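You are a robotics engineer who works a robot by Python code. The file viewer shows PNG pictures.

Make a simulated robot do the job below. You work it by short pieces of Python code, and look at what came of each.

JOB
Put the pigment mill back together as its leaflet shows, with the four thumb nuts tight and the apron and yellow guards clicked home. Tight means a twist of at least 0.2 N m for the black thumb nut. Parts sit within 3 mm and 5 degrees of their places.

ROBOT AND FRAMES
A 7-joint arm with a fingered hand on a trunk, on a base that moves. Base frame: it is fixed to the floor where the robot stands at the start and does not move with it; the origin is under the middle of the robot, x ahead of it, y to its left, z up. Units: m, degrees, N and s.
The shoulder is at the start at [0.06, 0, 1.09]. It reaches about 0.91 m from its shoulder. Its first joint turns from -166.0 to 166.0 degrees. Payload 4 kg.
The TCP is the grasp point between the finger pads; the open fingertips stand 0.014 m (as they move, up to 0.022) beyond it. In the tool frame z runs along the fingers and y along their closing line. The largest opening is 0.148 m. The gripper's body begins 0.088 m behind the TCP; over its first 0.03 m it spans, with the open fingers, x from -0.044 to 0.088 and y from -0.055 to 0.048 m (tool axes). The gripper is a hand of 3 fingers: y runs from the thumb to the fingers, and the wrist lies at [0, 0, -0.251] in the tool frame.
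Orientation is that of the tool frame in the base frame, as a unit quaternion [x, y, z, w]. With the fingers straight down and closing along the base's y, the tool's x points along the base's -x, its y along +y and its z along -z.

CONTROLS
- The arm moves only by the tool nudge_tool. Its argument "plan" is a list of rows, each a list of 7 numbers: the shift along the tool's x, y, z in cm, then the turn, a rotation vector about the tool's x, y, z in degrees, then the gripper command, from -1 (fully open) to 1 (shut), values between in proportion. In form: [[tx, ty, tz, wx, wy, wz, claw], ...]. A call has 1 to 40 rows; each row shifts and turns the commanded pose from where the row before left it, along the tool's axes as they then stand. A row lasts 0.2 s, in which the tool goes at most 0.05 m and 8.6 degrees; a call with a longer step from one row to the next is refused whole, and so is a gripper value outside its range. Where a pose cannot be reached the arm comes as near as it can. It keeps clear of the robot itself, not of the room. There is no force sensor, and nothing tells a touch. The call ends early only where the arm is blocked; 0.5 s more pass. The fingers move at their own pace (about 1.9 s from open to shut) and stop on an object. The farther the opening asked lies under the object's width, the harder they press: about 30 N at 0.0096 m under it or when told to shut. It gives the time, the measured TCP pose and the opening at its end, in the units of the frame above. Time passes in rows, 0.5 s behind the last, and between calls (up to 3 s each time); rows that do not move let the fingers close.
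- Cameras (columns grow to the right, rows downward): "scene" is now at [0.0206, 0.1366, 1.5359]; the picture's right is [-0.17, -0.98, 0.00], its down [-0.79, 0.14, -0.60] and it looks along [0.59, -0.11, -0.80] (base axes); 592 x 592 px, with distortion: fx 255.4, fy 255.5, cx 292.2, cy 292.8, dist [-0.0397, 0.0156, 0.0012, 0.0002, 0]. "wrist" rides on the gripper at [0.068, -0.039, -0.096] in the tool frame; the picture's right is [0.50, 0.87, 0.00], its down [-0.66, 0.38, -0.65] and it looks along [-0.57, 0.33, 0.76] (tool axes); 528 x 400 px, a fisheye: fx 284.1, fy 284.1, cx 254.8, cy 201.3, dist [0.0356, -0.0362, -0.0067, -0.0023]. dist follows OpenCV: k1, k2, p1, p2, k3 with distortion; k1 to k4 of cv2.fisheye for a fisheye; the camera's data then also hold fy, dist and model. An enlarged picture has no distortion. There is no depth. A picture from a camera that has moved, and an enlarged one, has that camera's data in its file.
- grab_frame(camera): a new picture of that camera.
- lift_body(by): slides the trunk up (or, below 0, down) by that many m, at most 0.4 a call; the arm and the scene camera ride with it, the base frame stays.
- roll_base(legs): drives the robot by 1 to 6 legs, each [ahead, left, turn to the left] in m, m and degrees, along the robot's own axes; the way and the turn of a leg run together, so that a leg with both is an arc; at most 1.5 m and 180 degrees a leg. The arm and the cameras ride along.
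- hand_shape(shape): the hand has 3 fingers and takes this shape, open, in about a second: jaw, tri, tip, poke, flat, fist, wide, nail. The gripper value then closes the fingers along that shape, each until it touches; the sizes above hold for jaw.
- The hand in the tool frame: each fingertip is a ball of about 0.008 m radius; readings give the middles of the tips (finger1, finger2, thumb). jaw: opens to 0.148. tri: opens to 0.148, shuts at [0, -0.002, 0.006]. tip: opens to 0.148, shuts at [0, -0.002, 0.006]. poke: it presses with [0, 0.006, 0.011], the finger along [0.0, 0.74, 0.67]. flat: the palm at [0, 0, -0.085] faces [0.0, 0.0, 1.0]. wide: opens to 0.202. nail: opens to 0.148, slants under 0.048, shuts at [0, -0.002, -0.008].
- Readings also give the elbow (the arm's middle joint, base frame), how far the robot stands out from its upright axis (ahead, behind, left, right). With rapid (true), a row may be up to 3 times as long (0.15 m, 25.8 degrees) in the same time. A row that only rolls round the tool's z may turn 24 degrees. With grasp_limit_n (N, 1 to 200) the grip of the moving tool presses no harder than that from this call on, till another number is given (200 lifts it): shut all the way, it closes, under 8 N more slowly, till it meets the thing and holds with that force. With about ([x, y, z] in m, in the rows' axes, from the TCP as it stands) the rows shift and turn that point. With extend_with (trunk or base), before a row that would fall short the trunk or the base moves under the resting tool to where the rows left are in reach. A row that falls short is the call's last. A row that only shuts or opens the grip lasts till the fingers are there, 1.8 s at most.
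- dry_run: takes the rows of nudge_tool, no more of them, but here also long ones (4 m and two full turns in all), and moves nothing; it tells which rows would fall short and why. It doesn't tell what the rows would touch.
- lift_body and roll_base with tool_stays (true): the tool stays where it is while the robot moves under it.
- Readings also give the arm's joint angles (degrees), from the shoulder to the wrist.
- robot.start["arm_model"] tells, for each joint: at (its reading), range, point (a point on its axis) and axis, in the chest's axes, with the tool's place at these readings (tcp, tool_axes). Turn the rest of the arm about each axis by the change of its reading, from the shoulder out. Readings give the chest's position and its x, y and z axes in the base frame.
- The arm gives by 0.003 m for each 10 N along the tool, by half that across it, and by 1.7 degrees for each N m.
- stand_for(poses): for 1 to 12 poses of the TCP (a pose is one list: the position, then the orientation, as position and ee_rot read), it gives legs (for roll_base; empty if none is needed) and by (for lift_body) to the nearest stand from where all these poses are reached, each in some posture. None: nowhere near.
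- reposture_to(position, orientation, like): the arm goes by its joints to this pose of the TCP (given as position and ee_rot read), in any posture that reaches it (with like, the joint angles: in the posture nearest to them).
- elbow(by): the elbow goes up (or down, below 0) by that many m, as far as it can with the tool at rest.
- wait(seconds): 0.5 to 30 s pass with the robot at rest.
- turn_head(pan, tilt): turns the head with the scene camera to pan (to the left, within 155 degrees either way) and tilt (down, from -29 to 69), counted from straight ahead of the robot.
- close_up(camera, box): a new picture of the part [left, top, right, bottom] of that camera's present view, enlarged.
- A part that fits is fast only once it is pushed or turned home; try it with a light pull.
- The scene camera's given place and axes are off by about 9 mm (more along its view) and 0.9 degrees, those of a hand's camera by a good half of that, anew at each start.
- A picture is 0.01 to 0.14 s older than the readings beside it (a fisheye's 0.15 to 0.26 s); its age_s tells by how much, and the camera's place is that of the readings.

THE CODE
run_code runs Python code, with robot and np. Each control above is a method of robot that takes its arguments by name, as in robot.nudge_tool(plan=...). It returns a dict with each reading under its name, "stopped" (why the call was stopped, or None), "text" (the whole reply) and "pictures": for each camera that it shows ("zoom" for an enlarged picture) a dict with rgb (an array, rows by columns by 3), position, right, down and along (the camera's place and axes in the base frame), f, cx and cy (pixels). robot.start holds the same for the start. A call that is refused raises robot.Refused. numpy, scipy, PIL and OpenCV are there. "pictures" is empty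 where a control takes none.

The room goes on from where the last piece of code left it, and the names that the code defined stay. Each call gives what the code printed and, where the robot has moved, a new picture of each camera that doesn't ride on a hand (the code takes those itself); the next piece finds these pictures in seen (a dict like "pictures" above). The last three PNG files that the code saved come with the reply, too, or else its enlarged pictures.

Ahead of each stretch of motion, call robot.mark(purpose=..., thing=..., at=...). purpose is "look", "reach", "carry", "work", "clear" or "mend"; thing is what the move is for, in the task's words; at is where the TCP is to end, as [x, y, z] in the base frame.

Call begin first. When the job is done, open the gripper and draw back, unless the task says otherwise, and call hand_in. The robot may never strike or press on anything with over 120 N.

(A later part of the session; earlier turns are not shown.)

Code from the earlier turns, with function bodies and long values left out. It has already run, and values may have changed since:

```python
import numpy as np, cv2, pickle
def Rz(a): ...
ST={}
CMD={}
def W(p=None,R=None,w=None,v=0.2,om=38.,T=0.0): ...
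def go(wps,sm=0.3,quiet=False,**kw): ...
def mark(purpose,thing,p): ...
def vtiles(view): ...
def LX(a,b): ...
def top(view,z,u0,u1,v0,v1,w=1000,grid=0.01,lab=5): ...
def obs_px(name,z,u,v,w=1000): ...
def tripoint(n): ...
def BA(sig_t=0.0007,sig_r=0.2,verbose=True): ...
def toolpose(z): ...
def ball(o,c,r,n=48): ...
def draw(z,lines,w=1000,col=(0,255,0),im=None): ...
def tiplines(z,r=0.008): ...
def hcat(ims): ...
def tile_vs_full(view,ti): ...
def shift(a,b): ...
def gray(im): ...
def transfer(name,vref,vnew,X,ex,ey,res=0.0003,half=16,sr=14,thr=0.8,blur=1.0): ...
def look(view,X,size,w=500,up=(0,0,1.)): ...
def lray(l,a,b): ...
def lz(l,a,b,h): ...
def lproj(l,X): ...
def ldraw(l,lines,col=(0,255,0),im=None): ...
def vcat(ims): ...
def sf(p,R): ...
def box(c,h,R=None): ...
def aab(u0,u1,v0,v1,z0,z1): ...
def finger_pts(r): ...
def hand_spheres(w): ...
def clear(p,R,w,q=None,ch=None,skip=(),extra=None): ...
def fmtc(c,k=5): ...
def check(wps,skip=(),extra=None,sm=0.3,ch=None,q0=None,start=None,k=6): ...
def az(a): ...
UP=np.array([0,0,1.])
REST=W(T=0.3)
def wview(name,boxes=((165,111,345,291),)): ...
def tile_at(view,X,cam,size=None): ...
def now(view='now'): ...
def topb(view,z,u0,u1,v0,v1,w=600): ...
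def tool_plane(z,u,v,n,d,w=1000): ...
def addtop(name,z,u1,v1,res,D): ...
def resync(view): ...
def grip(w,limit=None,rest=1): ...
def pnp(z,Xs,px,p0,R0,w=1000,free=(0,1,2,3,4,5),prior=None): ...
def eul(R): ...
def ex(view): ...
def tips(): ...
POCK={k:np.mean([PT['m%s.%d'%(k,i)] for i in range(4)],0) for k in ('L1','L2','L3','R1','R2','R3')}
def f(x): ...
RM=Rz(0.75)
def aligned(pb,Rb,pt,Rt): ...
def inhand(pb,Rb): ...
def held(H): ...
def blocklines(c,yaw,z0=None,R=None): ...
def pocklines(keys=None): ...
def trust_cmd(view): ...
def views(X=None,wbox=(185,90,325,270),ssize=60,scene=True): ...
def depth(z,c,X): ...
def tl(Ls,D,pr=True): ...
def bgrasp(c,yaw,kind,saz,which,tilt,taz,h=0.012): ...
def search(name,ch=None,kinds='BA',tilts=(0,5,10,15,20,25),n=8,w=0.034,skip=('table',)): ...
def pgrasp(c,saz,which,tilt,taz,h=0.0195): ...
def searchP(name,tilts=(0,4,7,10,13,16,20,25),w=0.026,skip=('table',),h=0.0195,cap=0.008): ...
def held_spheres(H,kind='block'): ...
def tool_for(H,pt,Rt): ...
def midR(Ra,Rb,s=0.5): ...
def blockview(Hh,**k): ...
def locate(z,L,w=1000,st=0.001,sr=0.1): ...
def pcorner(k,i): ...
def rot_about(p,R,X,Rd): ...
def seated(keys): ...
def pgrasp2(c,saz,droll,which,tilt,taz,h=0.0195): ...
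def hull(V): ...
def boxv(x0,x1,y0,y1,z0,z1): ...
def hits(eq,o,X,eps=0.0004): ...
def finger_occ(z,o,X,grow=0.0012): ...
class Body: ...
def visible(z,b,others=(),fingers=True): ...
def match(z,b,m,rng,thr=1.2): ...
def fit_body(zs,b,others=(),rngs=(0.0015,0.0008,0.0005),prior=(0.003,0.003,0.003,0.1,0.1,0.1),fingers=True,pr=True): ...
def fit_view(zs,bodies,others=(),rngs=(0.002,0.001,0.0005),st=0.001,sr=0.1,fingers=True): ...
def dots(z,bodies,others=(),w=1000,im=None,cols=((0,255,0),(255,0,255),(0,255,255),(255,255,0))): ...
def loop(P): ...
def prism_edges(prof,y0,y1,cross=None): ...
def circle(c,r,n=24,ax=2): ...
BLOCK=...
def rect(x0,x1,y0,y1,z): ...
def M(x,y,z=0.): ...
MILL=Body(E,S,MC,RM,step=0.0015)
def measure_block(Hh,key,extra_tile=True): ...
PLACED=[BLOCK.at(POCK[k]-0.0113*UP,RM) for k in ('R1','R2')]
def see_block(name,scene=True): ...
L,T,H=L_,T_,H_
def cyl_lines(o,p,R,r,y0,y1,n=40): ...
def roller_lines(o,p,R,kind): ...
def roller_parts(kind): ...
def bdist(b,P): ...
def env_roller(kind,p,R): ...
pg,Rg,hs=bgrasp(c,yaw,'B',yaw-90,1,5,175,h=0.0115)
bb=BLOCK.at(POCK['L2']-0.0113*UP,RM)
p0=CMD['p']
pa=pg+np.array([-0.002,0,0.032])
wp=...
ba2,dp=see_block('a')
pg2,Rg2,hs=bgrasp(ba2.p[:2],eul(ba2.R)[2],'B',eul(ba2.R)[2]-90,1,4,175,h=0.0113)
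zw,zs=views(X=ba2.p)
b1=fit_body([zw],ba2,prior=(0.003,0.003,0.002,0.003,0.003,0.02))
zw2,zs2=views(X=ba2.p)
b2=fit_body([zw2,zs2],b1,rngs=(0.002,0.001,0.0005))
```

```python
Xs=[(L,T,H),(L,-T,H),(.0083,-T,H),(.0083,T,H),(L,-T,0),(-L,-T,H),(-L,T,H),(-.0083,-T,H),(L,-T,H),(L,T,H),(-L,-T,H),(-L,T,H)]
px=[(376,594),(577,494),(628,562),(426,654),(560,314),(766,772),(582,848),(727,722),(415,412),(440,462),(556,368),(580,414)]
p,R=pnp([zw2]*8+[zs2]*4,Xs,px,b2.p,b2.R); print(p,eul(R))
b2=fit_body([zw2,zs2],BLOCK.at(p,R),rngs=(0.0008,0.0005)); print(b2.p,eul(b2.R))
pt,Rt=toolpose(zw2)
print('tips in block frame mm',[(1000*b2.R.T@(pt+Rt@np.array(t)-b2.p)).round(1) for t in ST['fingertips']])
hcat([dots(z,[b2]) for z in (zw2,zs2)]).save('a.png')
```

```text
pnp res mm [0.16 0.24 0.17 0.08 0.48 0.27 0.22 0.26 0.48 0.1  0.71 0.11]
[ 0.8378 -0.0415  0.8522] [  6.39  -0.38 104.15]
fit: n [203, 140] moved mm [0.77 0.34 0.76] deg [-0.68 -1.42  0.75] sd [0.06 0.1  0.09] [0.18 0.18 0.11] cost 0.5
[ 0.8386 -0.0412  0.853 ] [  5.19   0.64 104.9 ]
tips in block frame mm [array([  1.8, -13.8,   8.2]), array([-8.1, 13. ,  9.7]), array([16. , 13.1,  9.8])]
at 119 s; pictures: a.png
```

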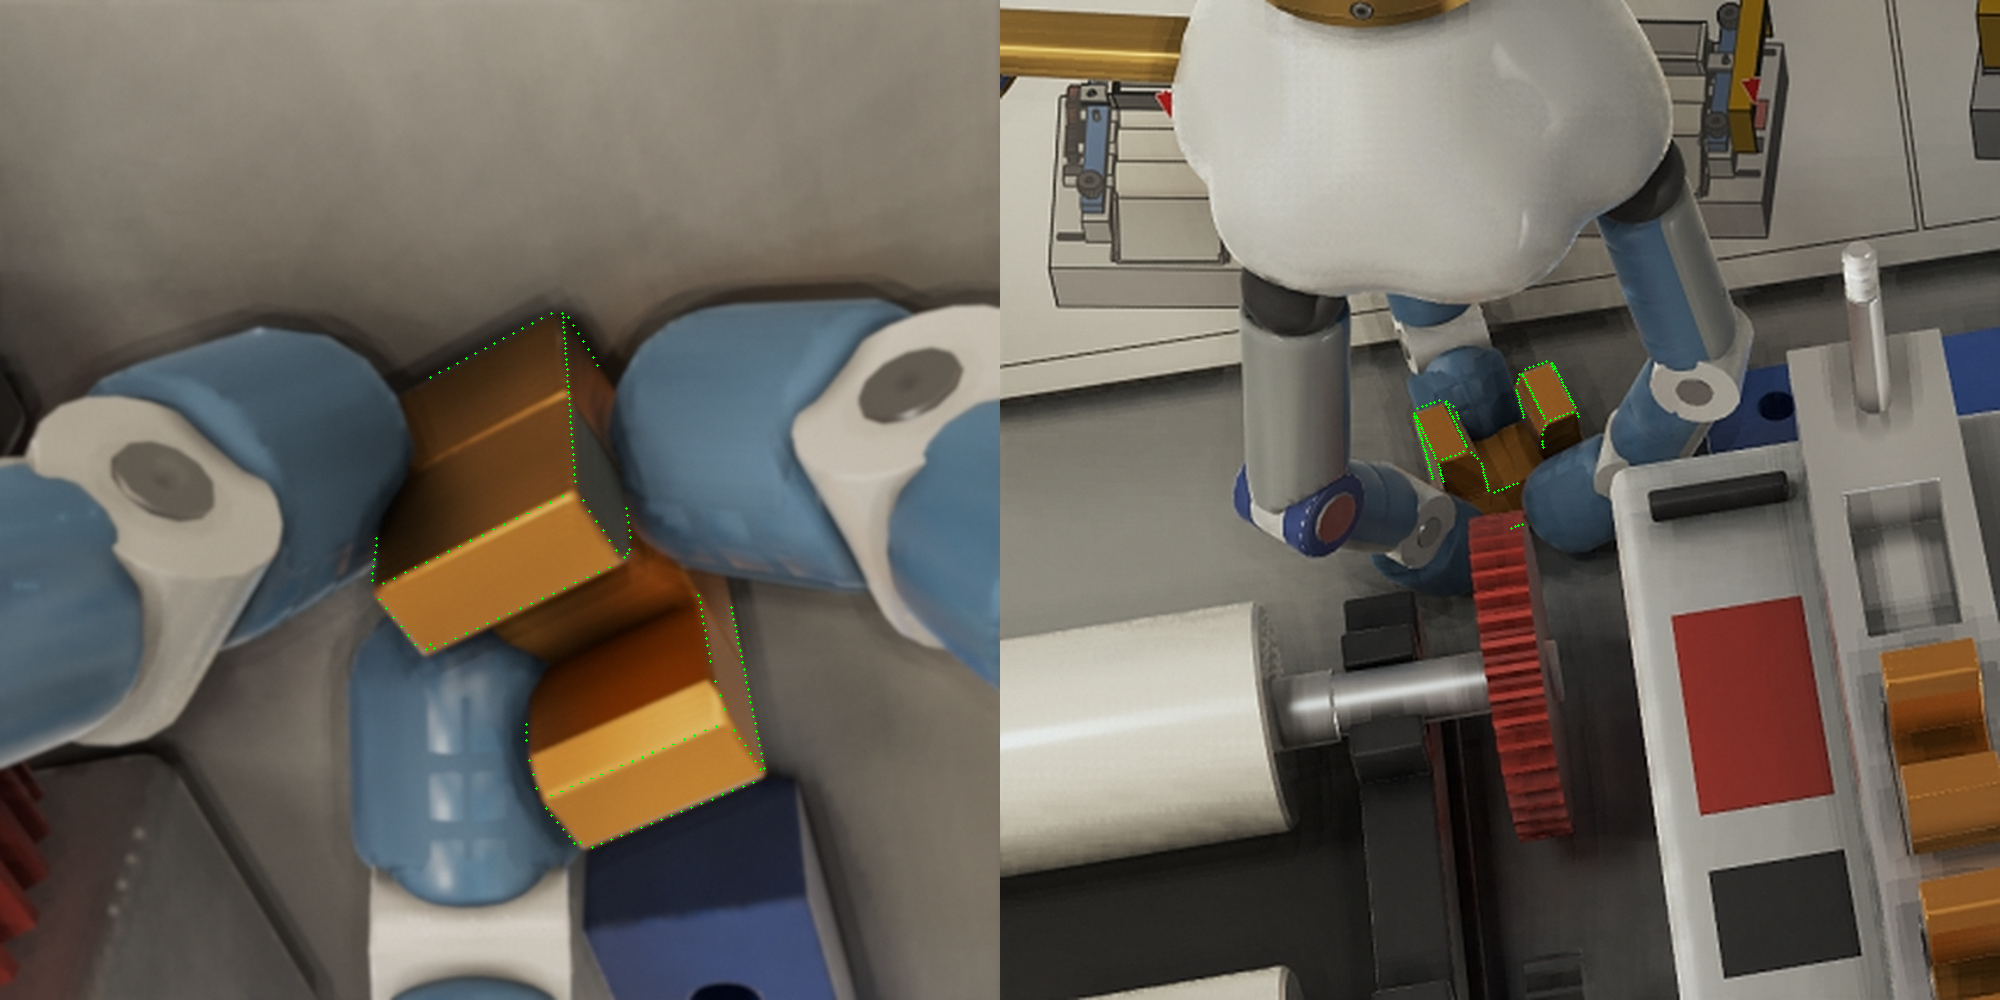

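```python
mark('mend','orange bearing block',CMD['p']+0.003*UP)
grip(0.029,rest=1)
zw,zs=views(X=ba2.p)
b3=fit_body([zw,zs],BLOCK.at(np.r_[b2.p[:2],b1.p[2]],Rz(104.5)),rngs=(0.003,0.002,0.001,0.0005),prior=(0.003,0.003,0.001,0.005,0.005,0.1)); print(b3.p,eul(b3.R))
pt,Rt=toolpose(zw)
print('tips in block frame mm',[(1000*b3.R.T@(pt+Rt@np.array(t)-b3.p)).round(1) for t in ST['fingertips']])
hcat([dots(z,[b3]) for z in (zw,zs)]).save('a.png')
```

```text
t 120.9 width 0.0289 r [0.0225 0.0223 0.0222] z [0.0064 0.0064 0.0061] None
exact-cmd mm [ 0.42 -0.09 -0.96] deg [-0.03 -0.    0.02]
fit: n [248, 201] moved mm [1.03 0.88 1.05] deg [ 0.11 -0.05  3.11] sd [0.05 0.07 0.06] [0.15 0.16 0.11] cost 0.4
[ 0.8396 -0.0403  0.8524] [ -0.08  -0.09 107.61]
tips in block frame mm [array([  1.7, -16.5,   7.5]), array([-15.9,  18.6,   9.4]), array([22. , 16.4, 10.5])]
at 121 s; pictures: scene, a.png
```

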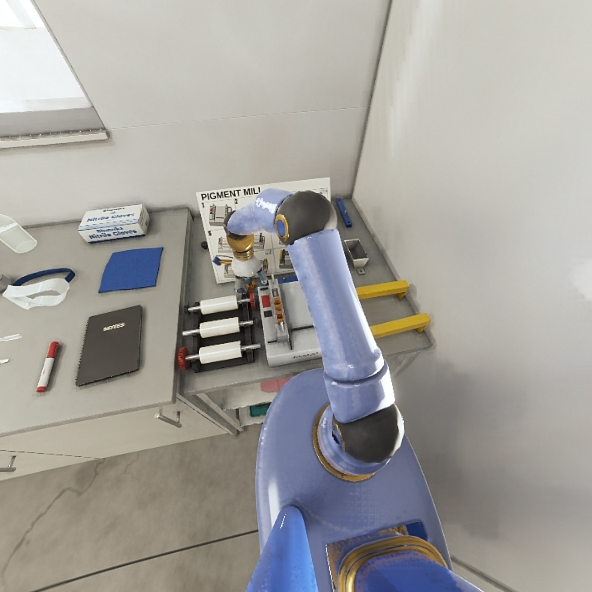

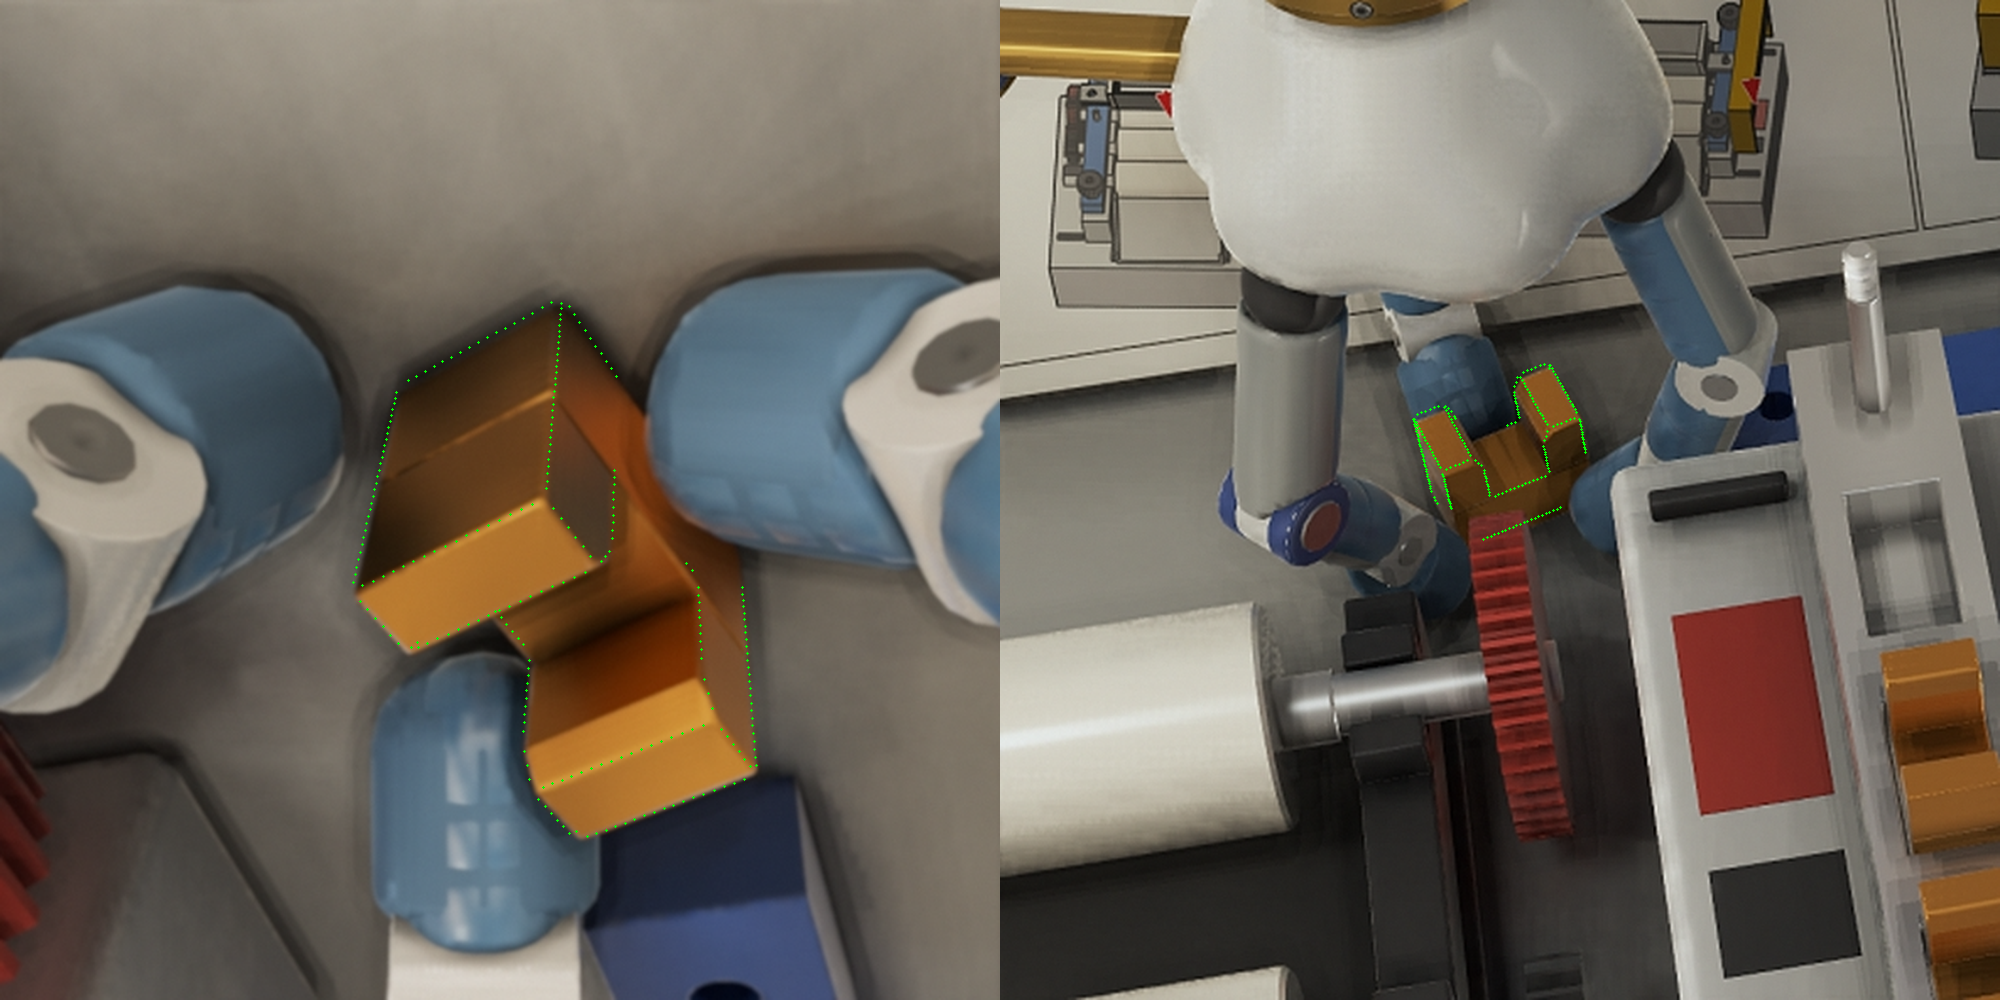

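```python
yw=eul(b3.R)[2]
pg3,Rg3,hs=bgrasp(b3.p[:2],yw,'B',yw-90,1,2,yw+90,h=0.0140); pg3+=0.0004*az(yw-90); print(hs,1000*(pg3-CMD['p']))
go([W(pg3,Rg3,v=0.02,om=12)],quiet=True)
grip(0.0,limit=10)
zw2,zs2=views(X=ba2.p)
b2=fit_body([zw2,zs2],b3,rngs=(0.003,0.002,0.001,0.0005)); print(b2.p,eul(b2.R))
pt,Rt=toolpose(zw2)
print('tips in block frame mm',[(1000*b2.R.T@(pt+Rt@np.array(t)-b2.p)).round(1) for t in ST['fingertips']])
hcat([dots(z,[b2]) for z in (zw2,zs2)]).save('a.png')
```

```text
[0.015 0.014 0.015] [ 0.9868 -2.1255  2.0953]
err mm [-0.5033  0.5375  0.1051] deg [ 0.0032 -0.0529  0.124 ]
t 123.3 width 0.0232 r [0.0183 0.0137 0.0172] z [0.006  0.0039 0.0056] None
exact-cmd mm [ 0.82 -0.87 -1.45] deg [ 0.02 -0.17 -0.  ]
fit: n [190, 162] moved mm [-0.13 -1.63  0.3 ] deg [-1.2   3.02  0.32] sd [0.07 0.08 0.07] [0.18 0.19 0.12] cost 0.39
[ 0.8394 -0.0419  0.8527] [  3.17   0.14 107.94]
tips in block frame mm [array([  1.3, -12.9,  11.3]), array([-9.9, 13.1, 12.8]), array([16.3, 14.2, 11.1])]
at 123 s; pictures: scene, a.png
```

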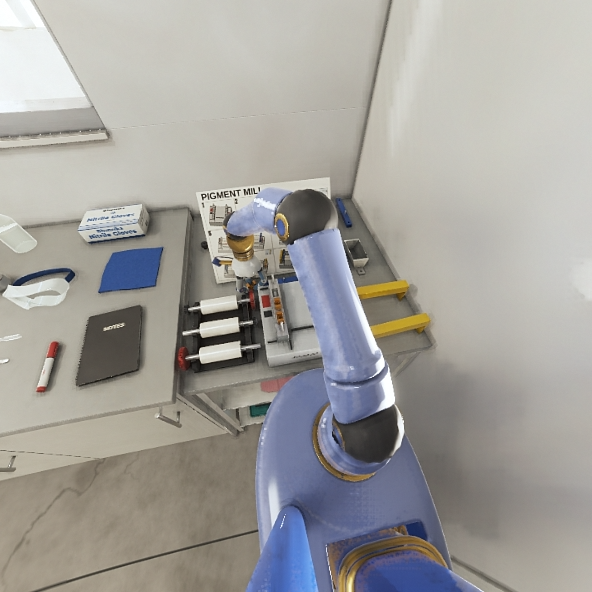

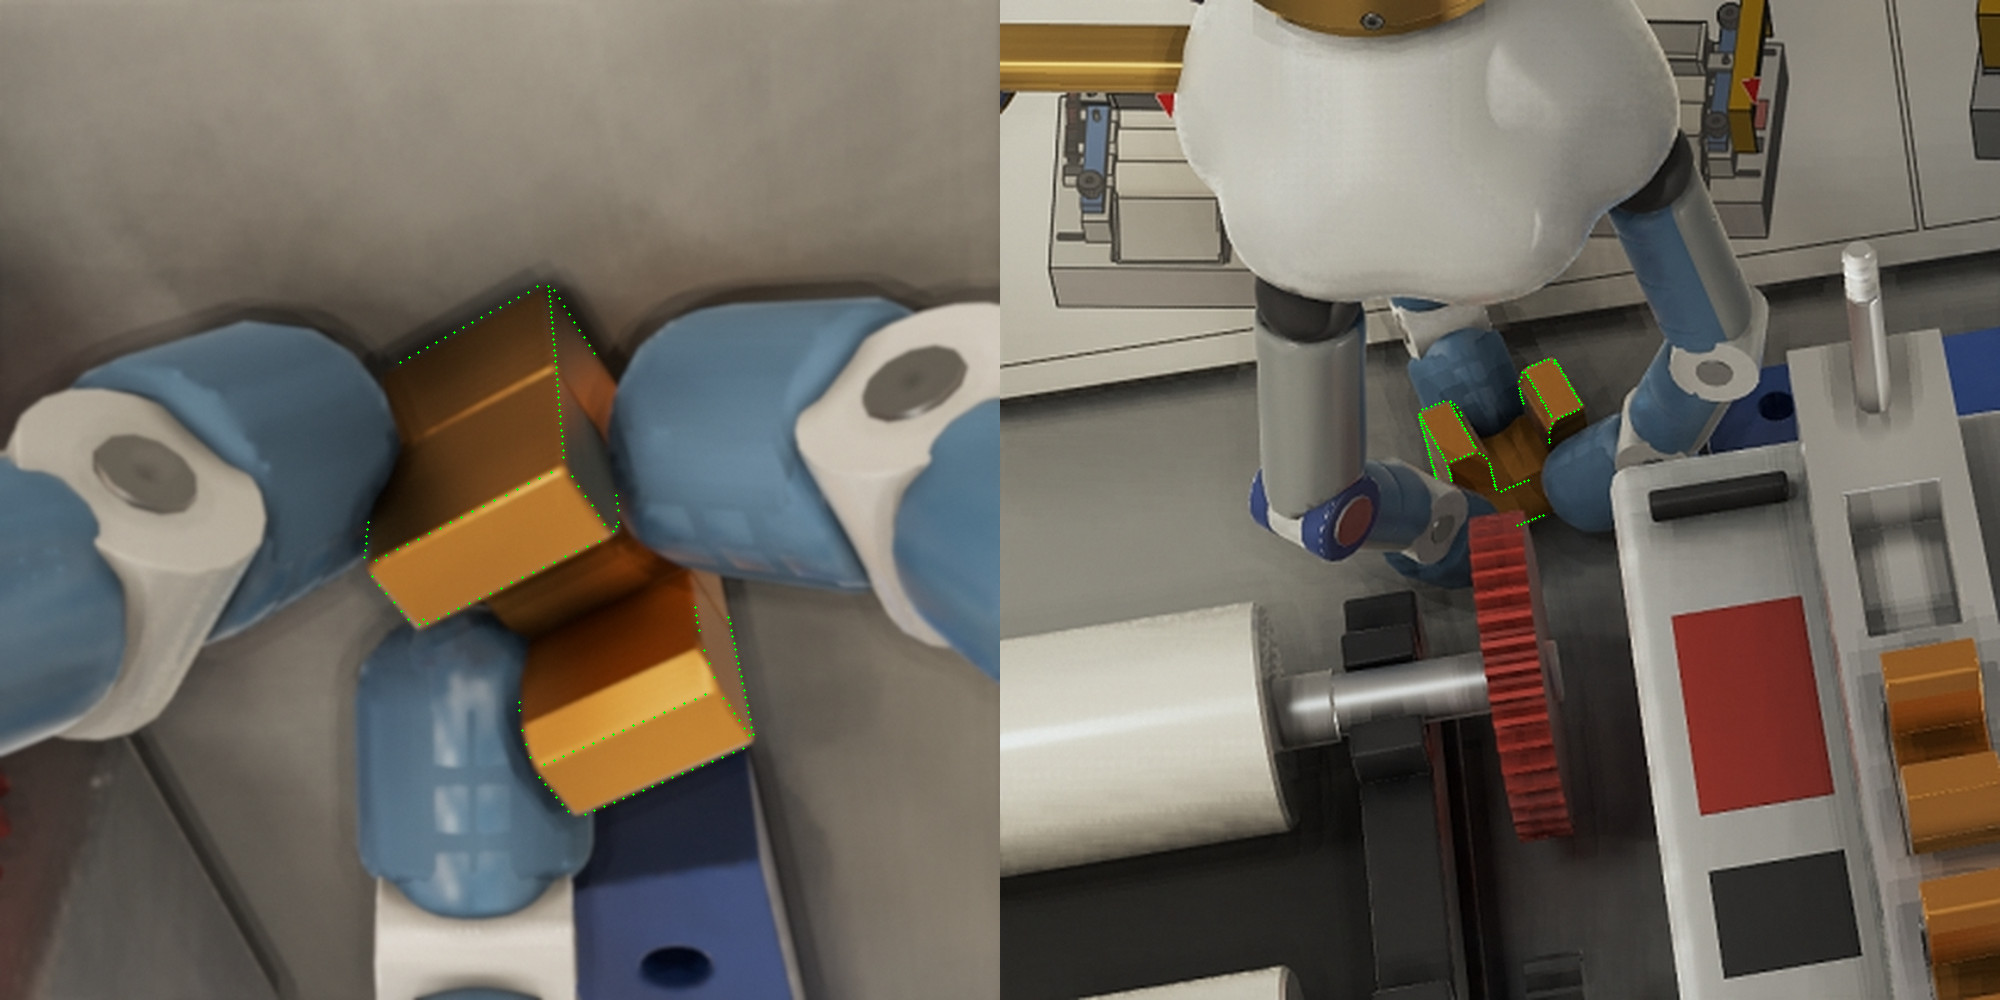

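```python
Hh=(CMD['R'].T@(b2.p-pt),CMD['R'].T@b2.R)
Rt_=RM@Rz(180)
p,R=tool_for(Hh,POCK['R3']+0.006*UP,Rt_); print(p,R[:,2])
p0=CMD['p']
wp=[W(p0+np.array([0,0,0.04]),None,v=0.1),W(np.array([0.825,-0.045,0.97]),None),W(np.array([0.79,-0.07,1.045]),midR(CMD['R'],R,0.25)),W(np.array([0.67,-0.23,1.045]),midR(CMD['R'],R,0.93)),W(p+0.04*UP,R),W(p,R,v=0.08),REST]
w0=CMD['w']; CMD['w']=0.02; check(wp,skip=('table',),extra=held_spheres(Hh)); CMD['w']=w0
mark('carry','orange bearing block',p-0.009*UP)
go(wp)
b,zw,zs=measure_block(Hh,'R3')
```

```text
[ 0.6422 -0.2708  0.9797] [-0.0028  0.0203 -0.9998]
20 rows; ik err 0.0 mm q end [ 28.   1.  18. 132.   1.  47. -41.] | rack-1 3(th@0), railR 5(held@19), capA 7(f2@0), blkR2 8(f2@19), studR3 8(th@17), rol_mid0 12(th@0)
err mm [-0.4332  1.8203 -0.1244] deg [ 0.1792  0.1449 -0.084 ]
t 127.4 stopped None p [ 0.6418 -0.2689  0.9796] z [-0.0053  0.0235 -0.9997] y [0.863  0.5051 0.0073] w 0.0213 jaw
  q [26.0, 1.5, 16.0, 131.9, 1.2, 47.3, -41.3] elbow [ 0.3866 -0.2295  1.4245] tips [[0.0169, 0.0094, 0.006], [-0.012, 0.0071, 0.0054], [-0.0008, -0.0155, 0.0048]]
exact-cmd mm [-0.21  1.05  1.73] deg [ 0.14  0.17 -0.13]
view w37 n 56 shift mm [-0.04  0.6   0.88] deg [0.   0.   0.06] cost 0.36
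view s37 n 93 shift mm [ 0.38 -0.27 -0.09] deg [ 0.   -0.   -0.01] cost 0.42
fit: n [181, 94] moved mm [-0.42  1.28 -0.5 ] deg [0.75 1.72 4.65] sd [0.12 0.07 0.15] [0.17 0.16 0.12] cost 0.3
block in pocket frame mm [-0.44  1.89  6.38] deg [  -0.84   -1.68 -175.34]
at 127 s; pictures: scene, a.png
```

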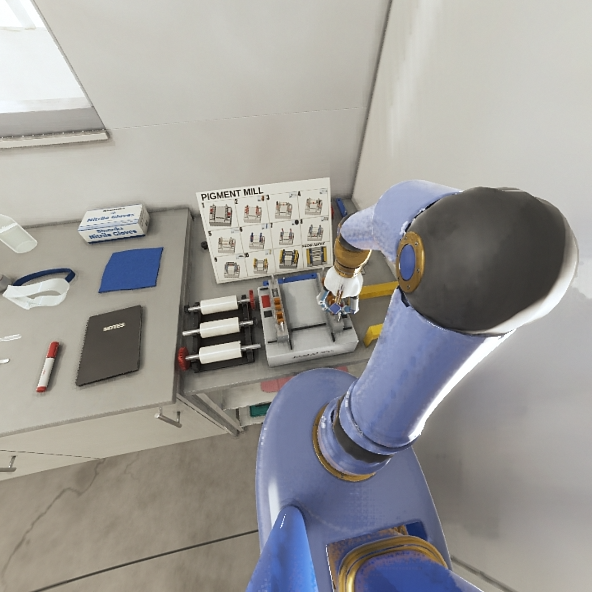

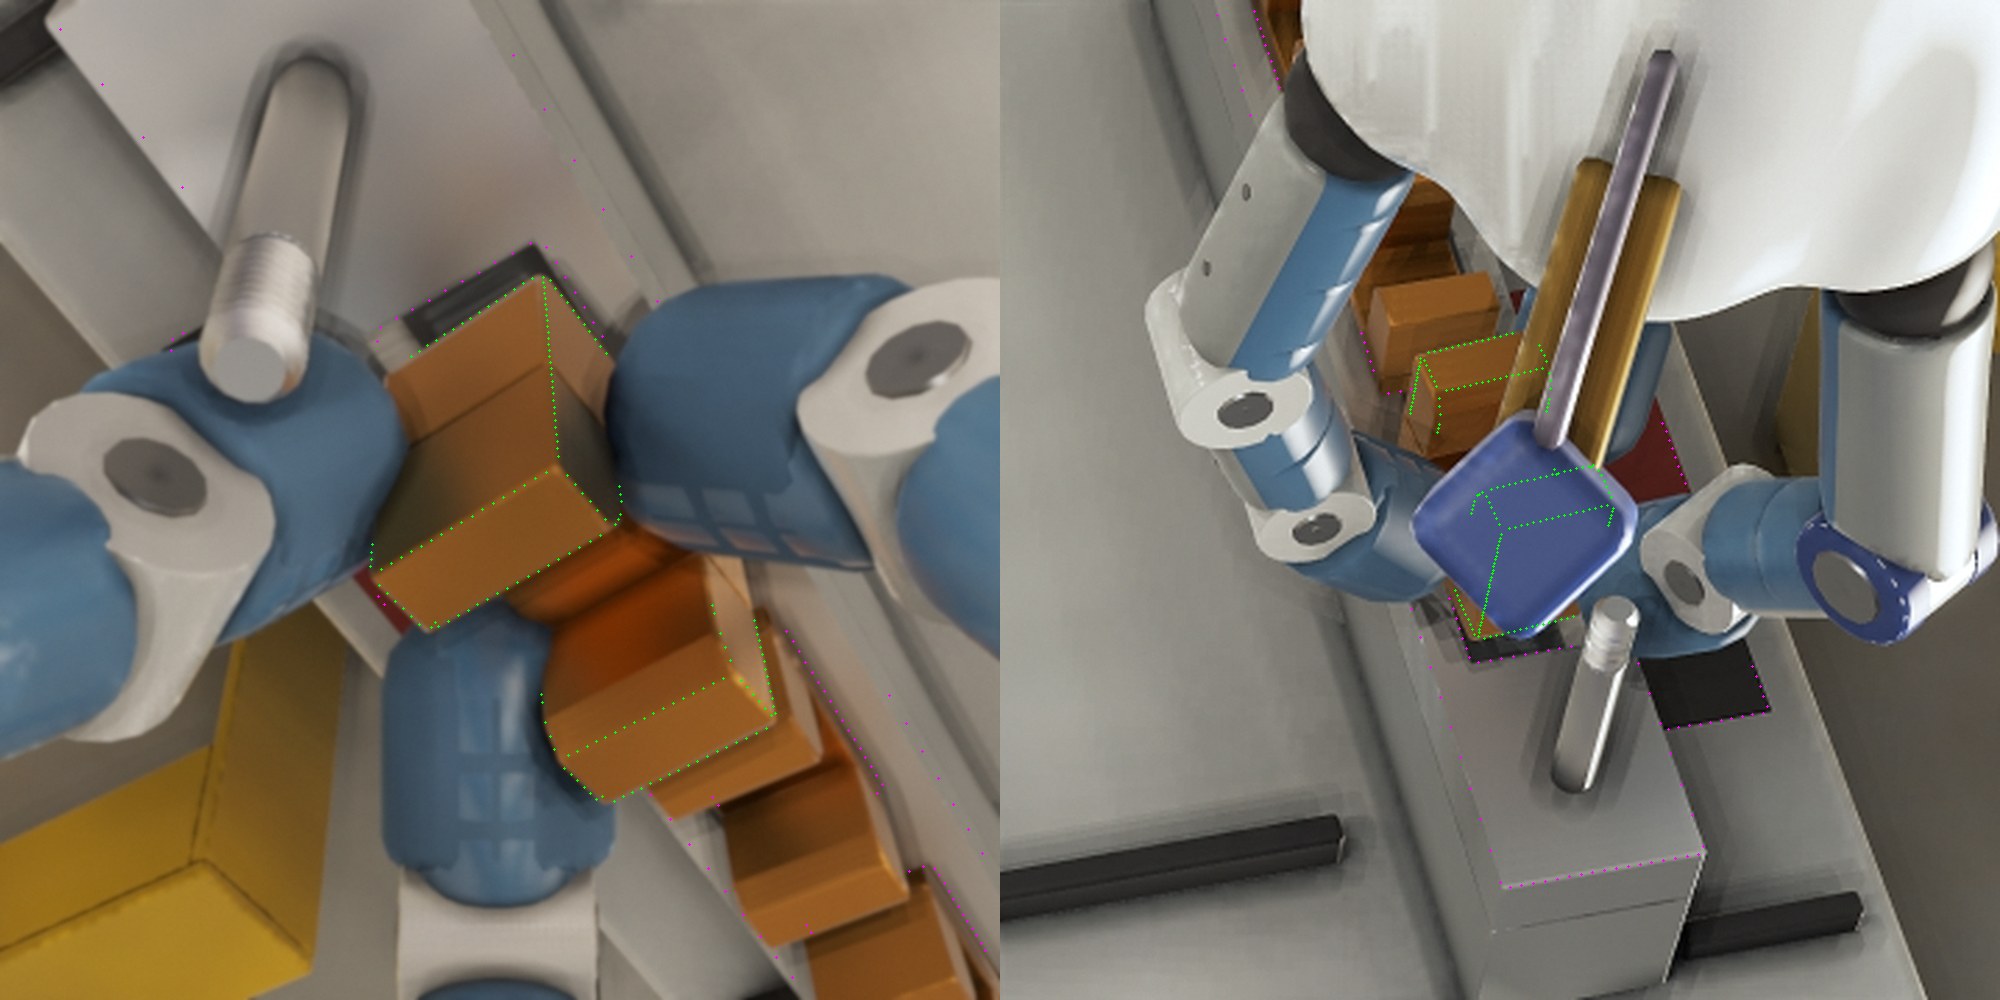

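```python
pt,Rt=toolpose(zw); Hh=(CMD['R'].T@(b.p-pt),CMD['R'].T@b.R)
p,R=aligned(b.p,b.R,POCK['R3']+0.0012*UP,Rt_)
go([W(p,R,v=0.02,om=12),REST],quiet=True); tips()
b,zw,zs=measure_block(Hh,'R3')
pt,Rt=toolpose(zw); print('tips in block frame mm',[(1000*b.R.T@(pt+Rt@np.array(t)-b.p)).round(1) for t in ST['fingertips']])
```

```text
err mm [-2.2525 -0.1192 -0.5934] deg [ 0.0194 -0.1296  0.2411]
w 0.0213 r [0.0193 0.0139 0.0155] z [0.006  0.0054 0.0048]
exact-cmd mm [0.1  0.75 0.68] deg [ 0.21 -0.2   0.34]
view w38 n 52 shift mm [-0.15  0.58  0.27] deg [ 0.   -0.    0.01] cost 0.32
view s38 n 86 shift mm [ 0.37 -0.23 -0.03] deg [ 0.   -0.01 -0.02] cost 0.38
fit: n [182, 102] moved mm [ 0.25 -0.13 -0.17] deg [-0.18 -0.42  0.52] sd [0.14 0.08 0.16] [0.18 0.16 0.11] cost 0.36
block in pocket frame mm [ 0.11 -0.17  0.43] deg [   0.19    0.41 -179.48]
tips in block frame mm [array([  0.8, -13. ,  11.9]), array([-9.3, 14.2, 12.4]), array([15.9, 13.5, 12.4])]
at 129 s; pictures: scene, a.png
```

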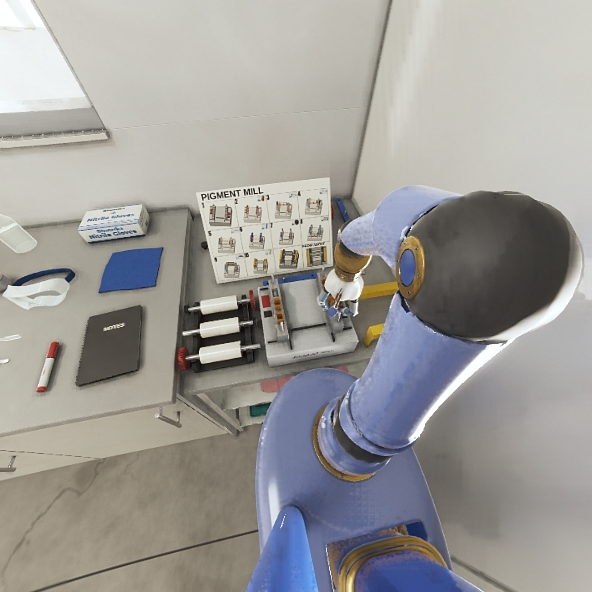

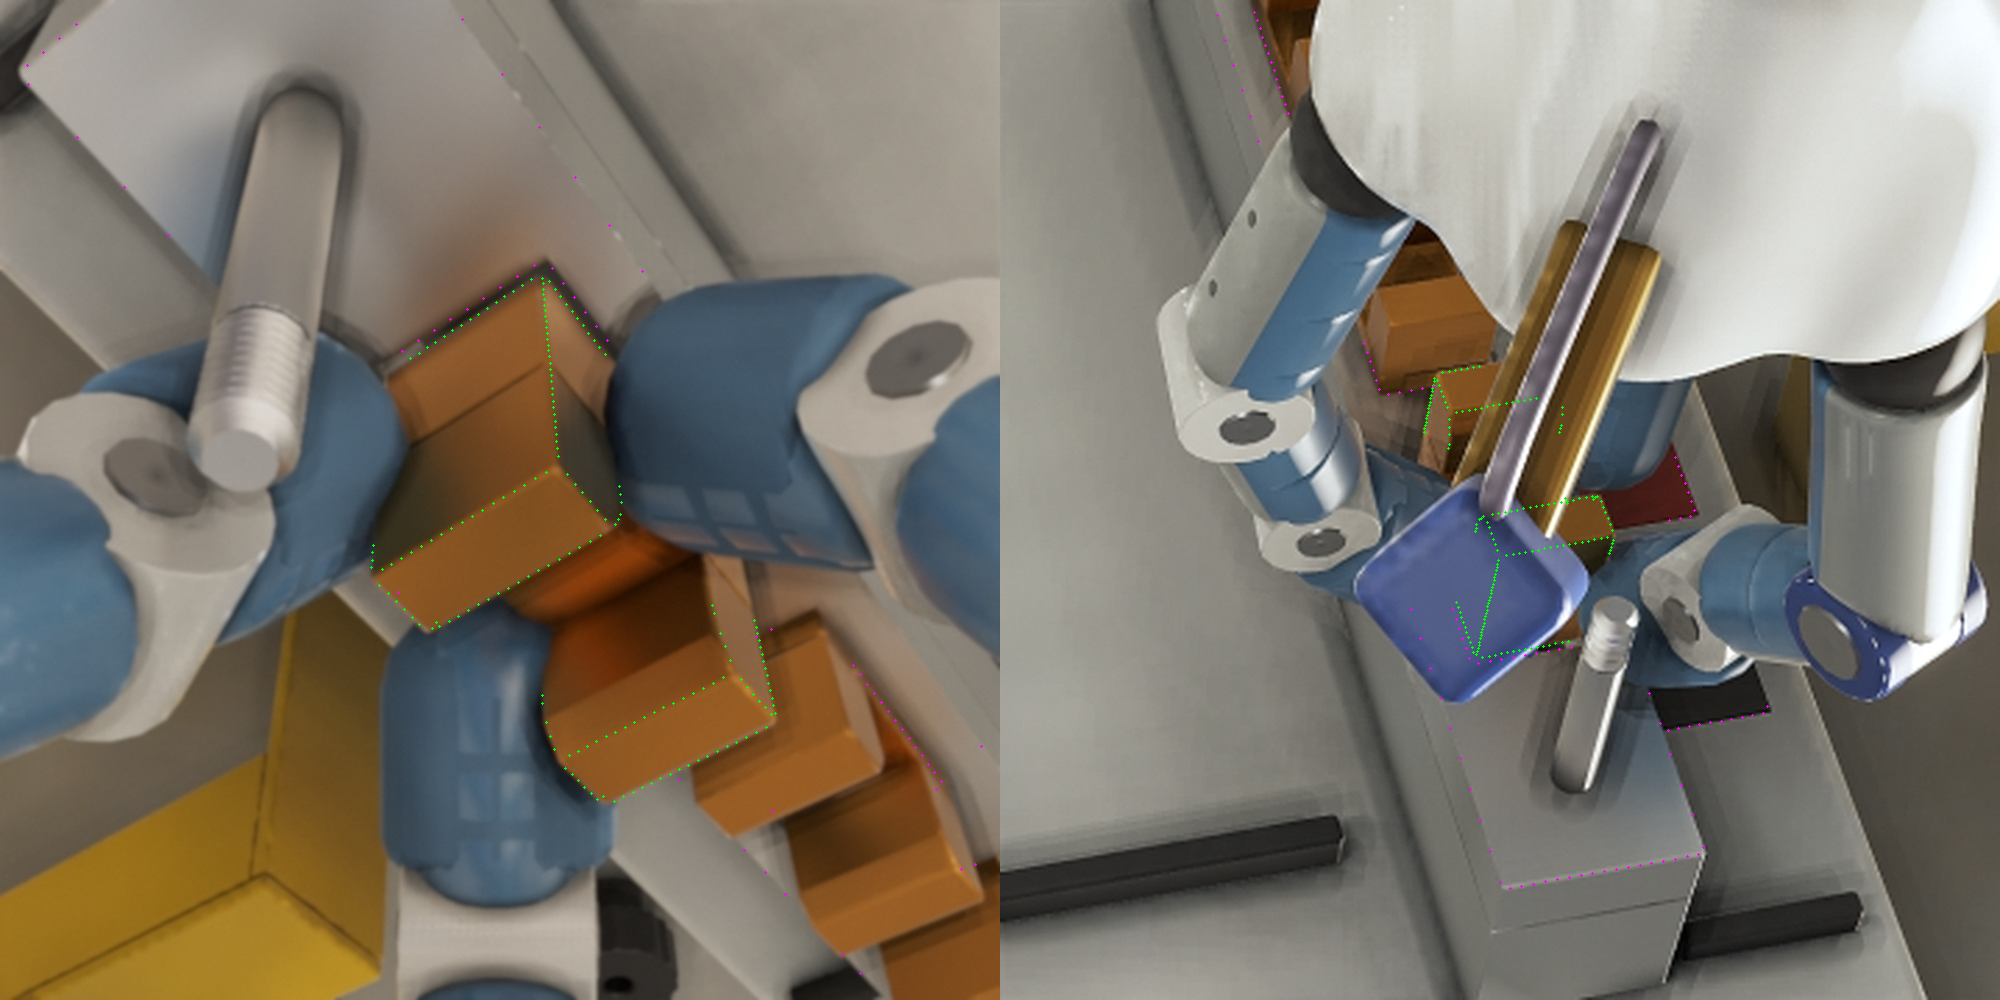

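```python
Hh=(CMD['R'].T@(b.p-pt),CMD['R'].T@b.R)
p,R=aligned(b.p,b.R,POCK['R3']-0.0038*UP,midR(b.R,Rt_,0.5))
go([W(p,R,v=0.01),REST],quiet=True); tips()
b,zw,zs=measure_block(Hh,'R3')
```

```text
err mm [ 0.0085 -0.61    0.7403] deg [ 0.0559  0.0047 -0.0081]
w 0.022 r [0.0196 0.0139 0.016 ] z [0.005  0.0054 0.0049]
exact-cmd mm [0.96 0.51 1.02] deg [ 0.15  0.08 -0.04]
view w39 n 52 shift mm [0.68 0.67 0.88] deg [0.01 0.06 0.12] cost 0.41
view s39 n 84 shift mm [ 0.41 -0.24 -0.08] deg [-0.   -0.01 -0.01] cost 0.42
fit: n [157, 102] moved mm [0.04 0.01 0.11] deg [ 1.05  0.7  -0.82] sd [0.31 0.16 0.26] [0.26 0.31 0.14] cost 0.34
block in pocket frame mm [ 0.86  0.1  -3.09] deg [ -0.96  -0.49 179.44]
at 130 s; pictures: scene, a.png
```

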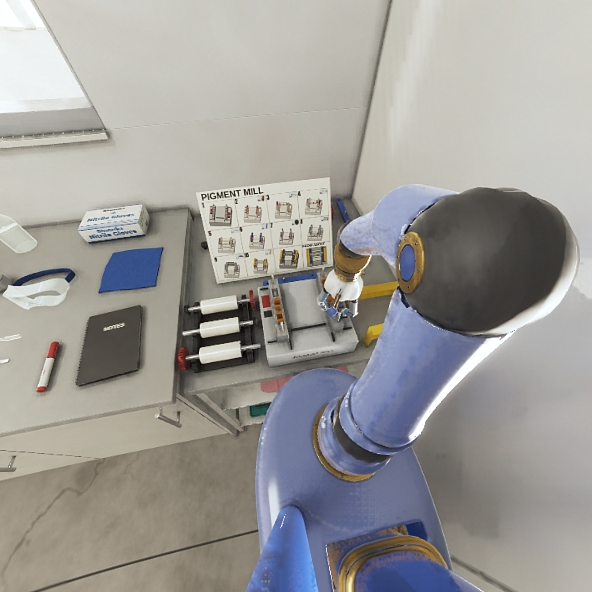

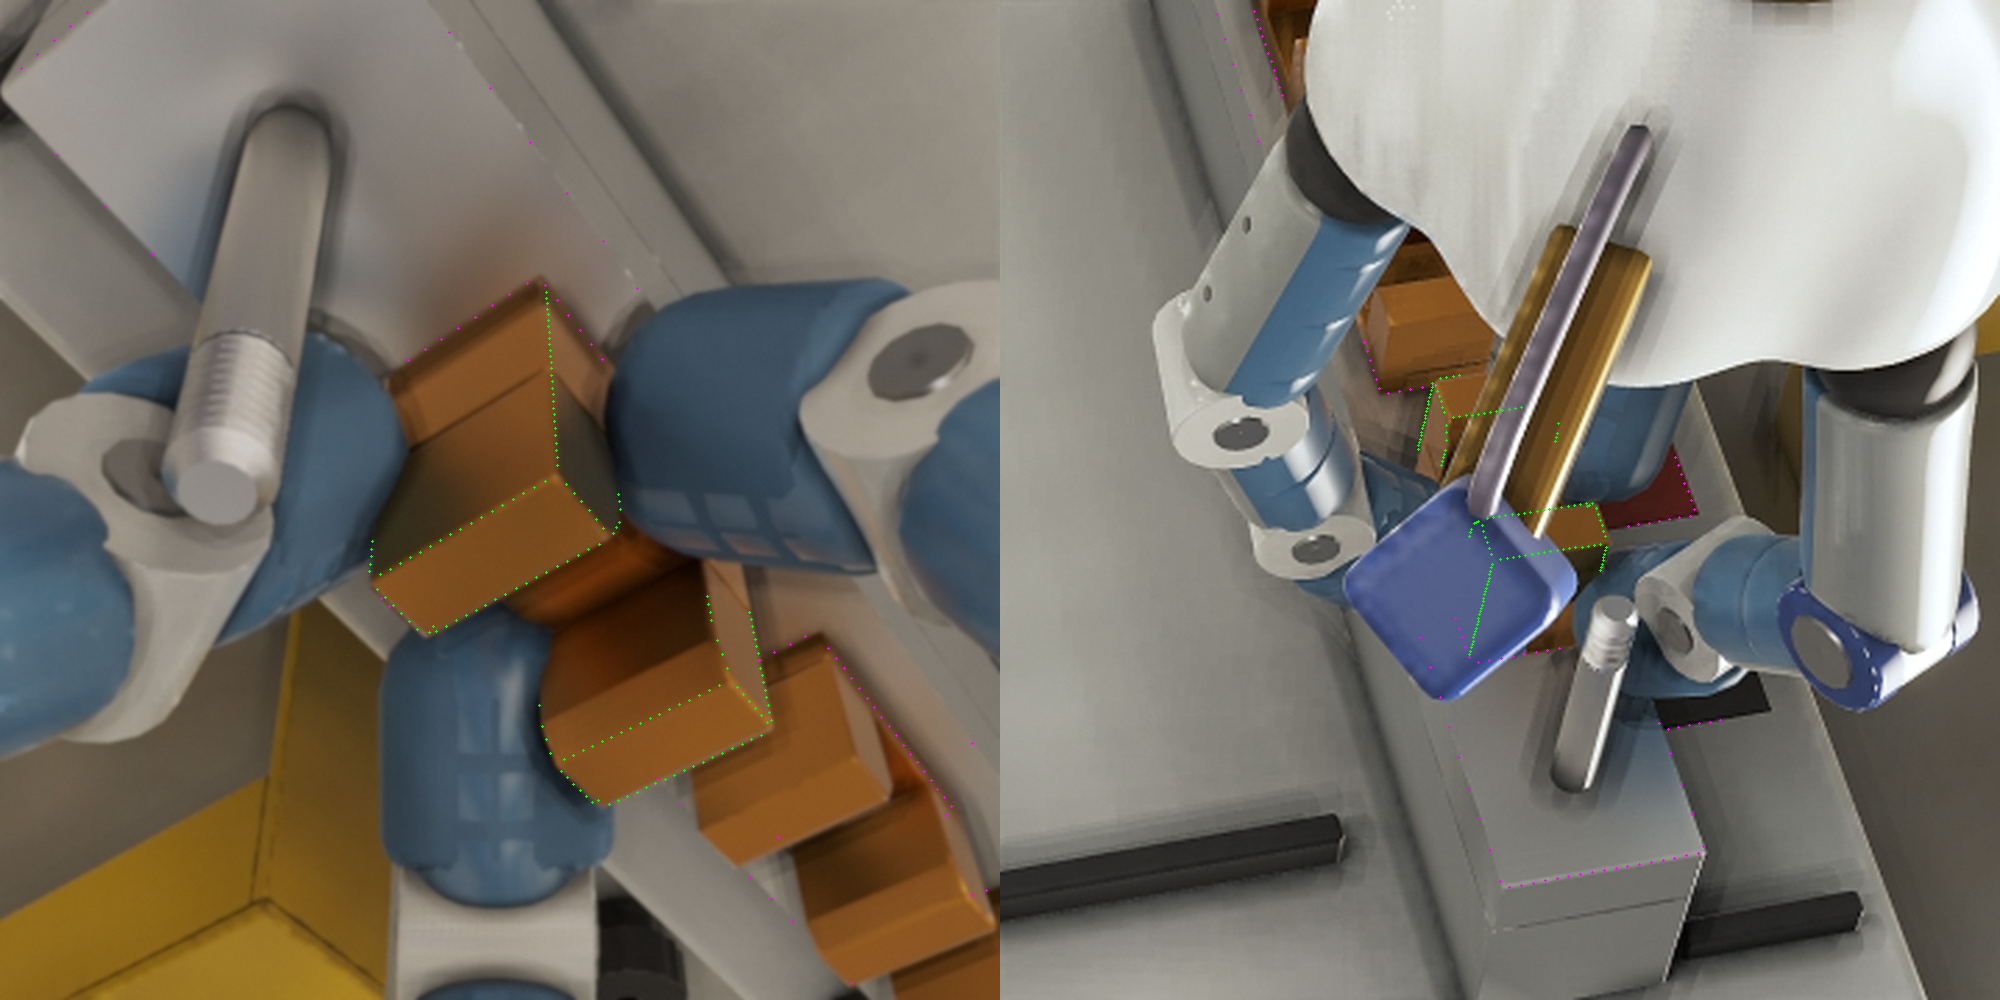

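```python
mark('clear','orange bearing block',CMD['p']+0.06*UP)
grip(0.028,rest=1)
zw,zs=views(X=POCK['R3']+0.01*UP,ssize=50); fit_view([zw],[MILL],PLACED)
bb=BLOCK.at(POCK['R3']-0.0113*UP,RM)
hcat([dots(z,[bb,MILL],PLACED) for z in (zw,zs)]).save('a.png')
```

```text
t 131.3 width 0.0278 r [0.0233 0.0163 0.018 ] z [0.0047 0.0049 0.0037] None
exact-cmd mm [1.06 0.41 0.75] deg [ 0.1   0.08 -0.04]
view w40 n 93 shift mm [0.51 0.59 1.06] deg [0.02 0.05 0.08] cost 0.4
at 131 s; pictures: scene, a.png
```

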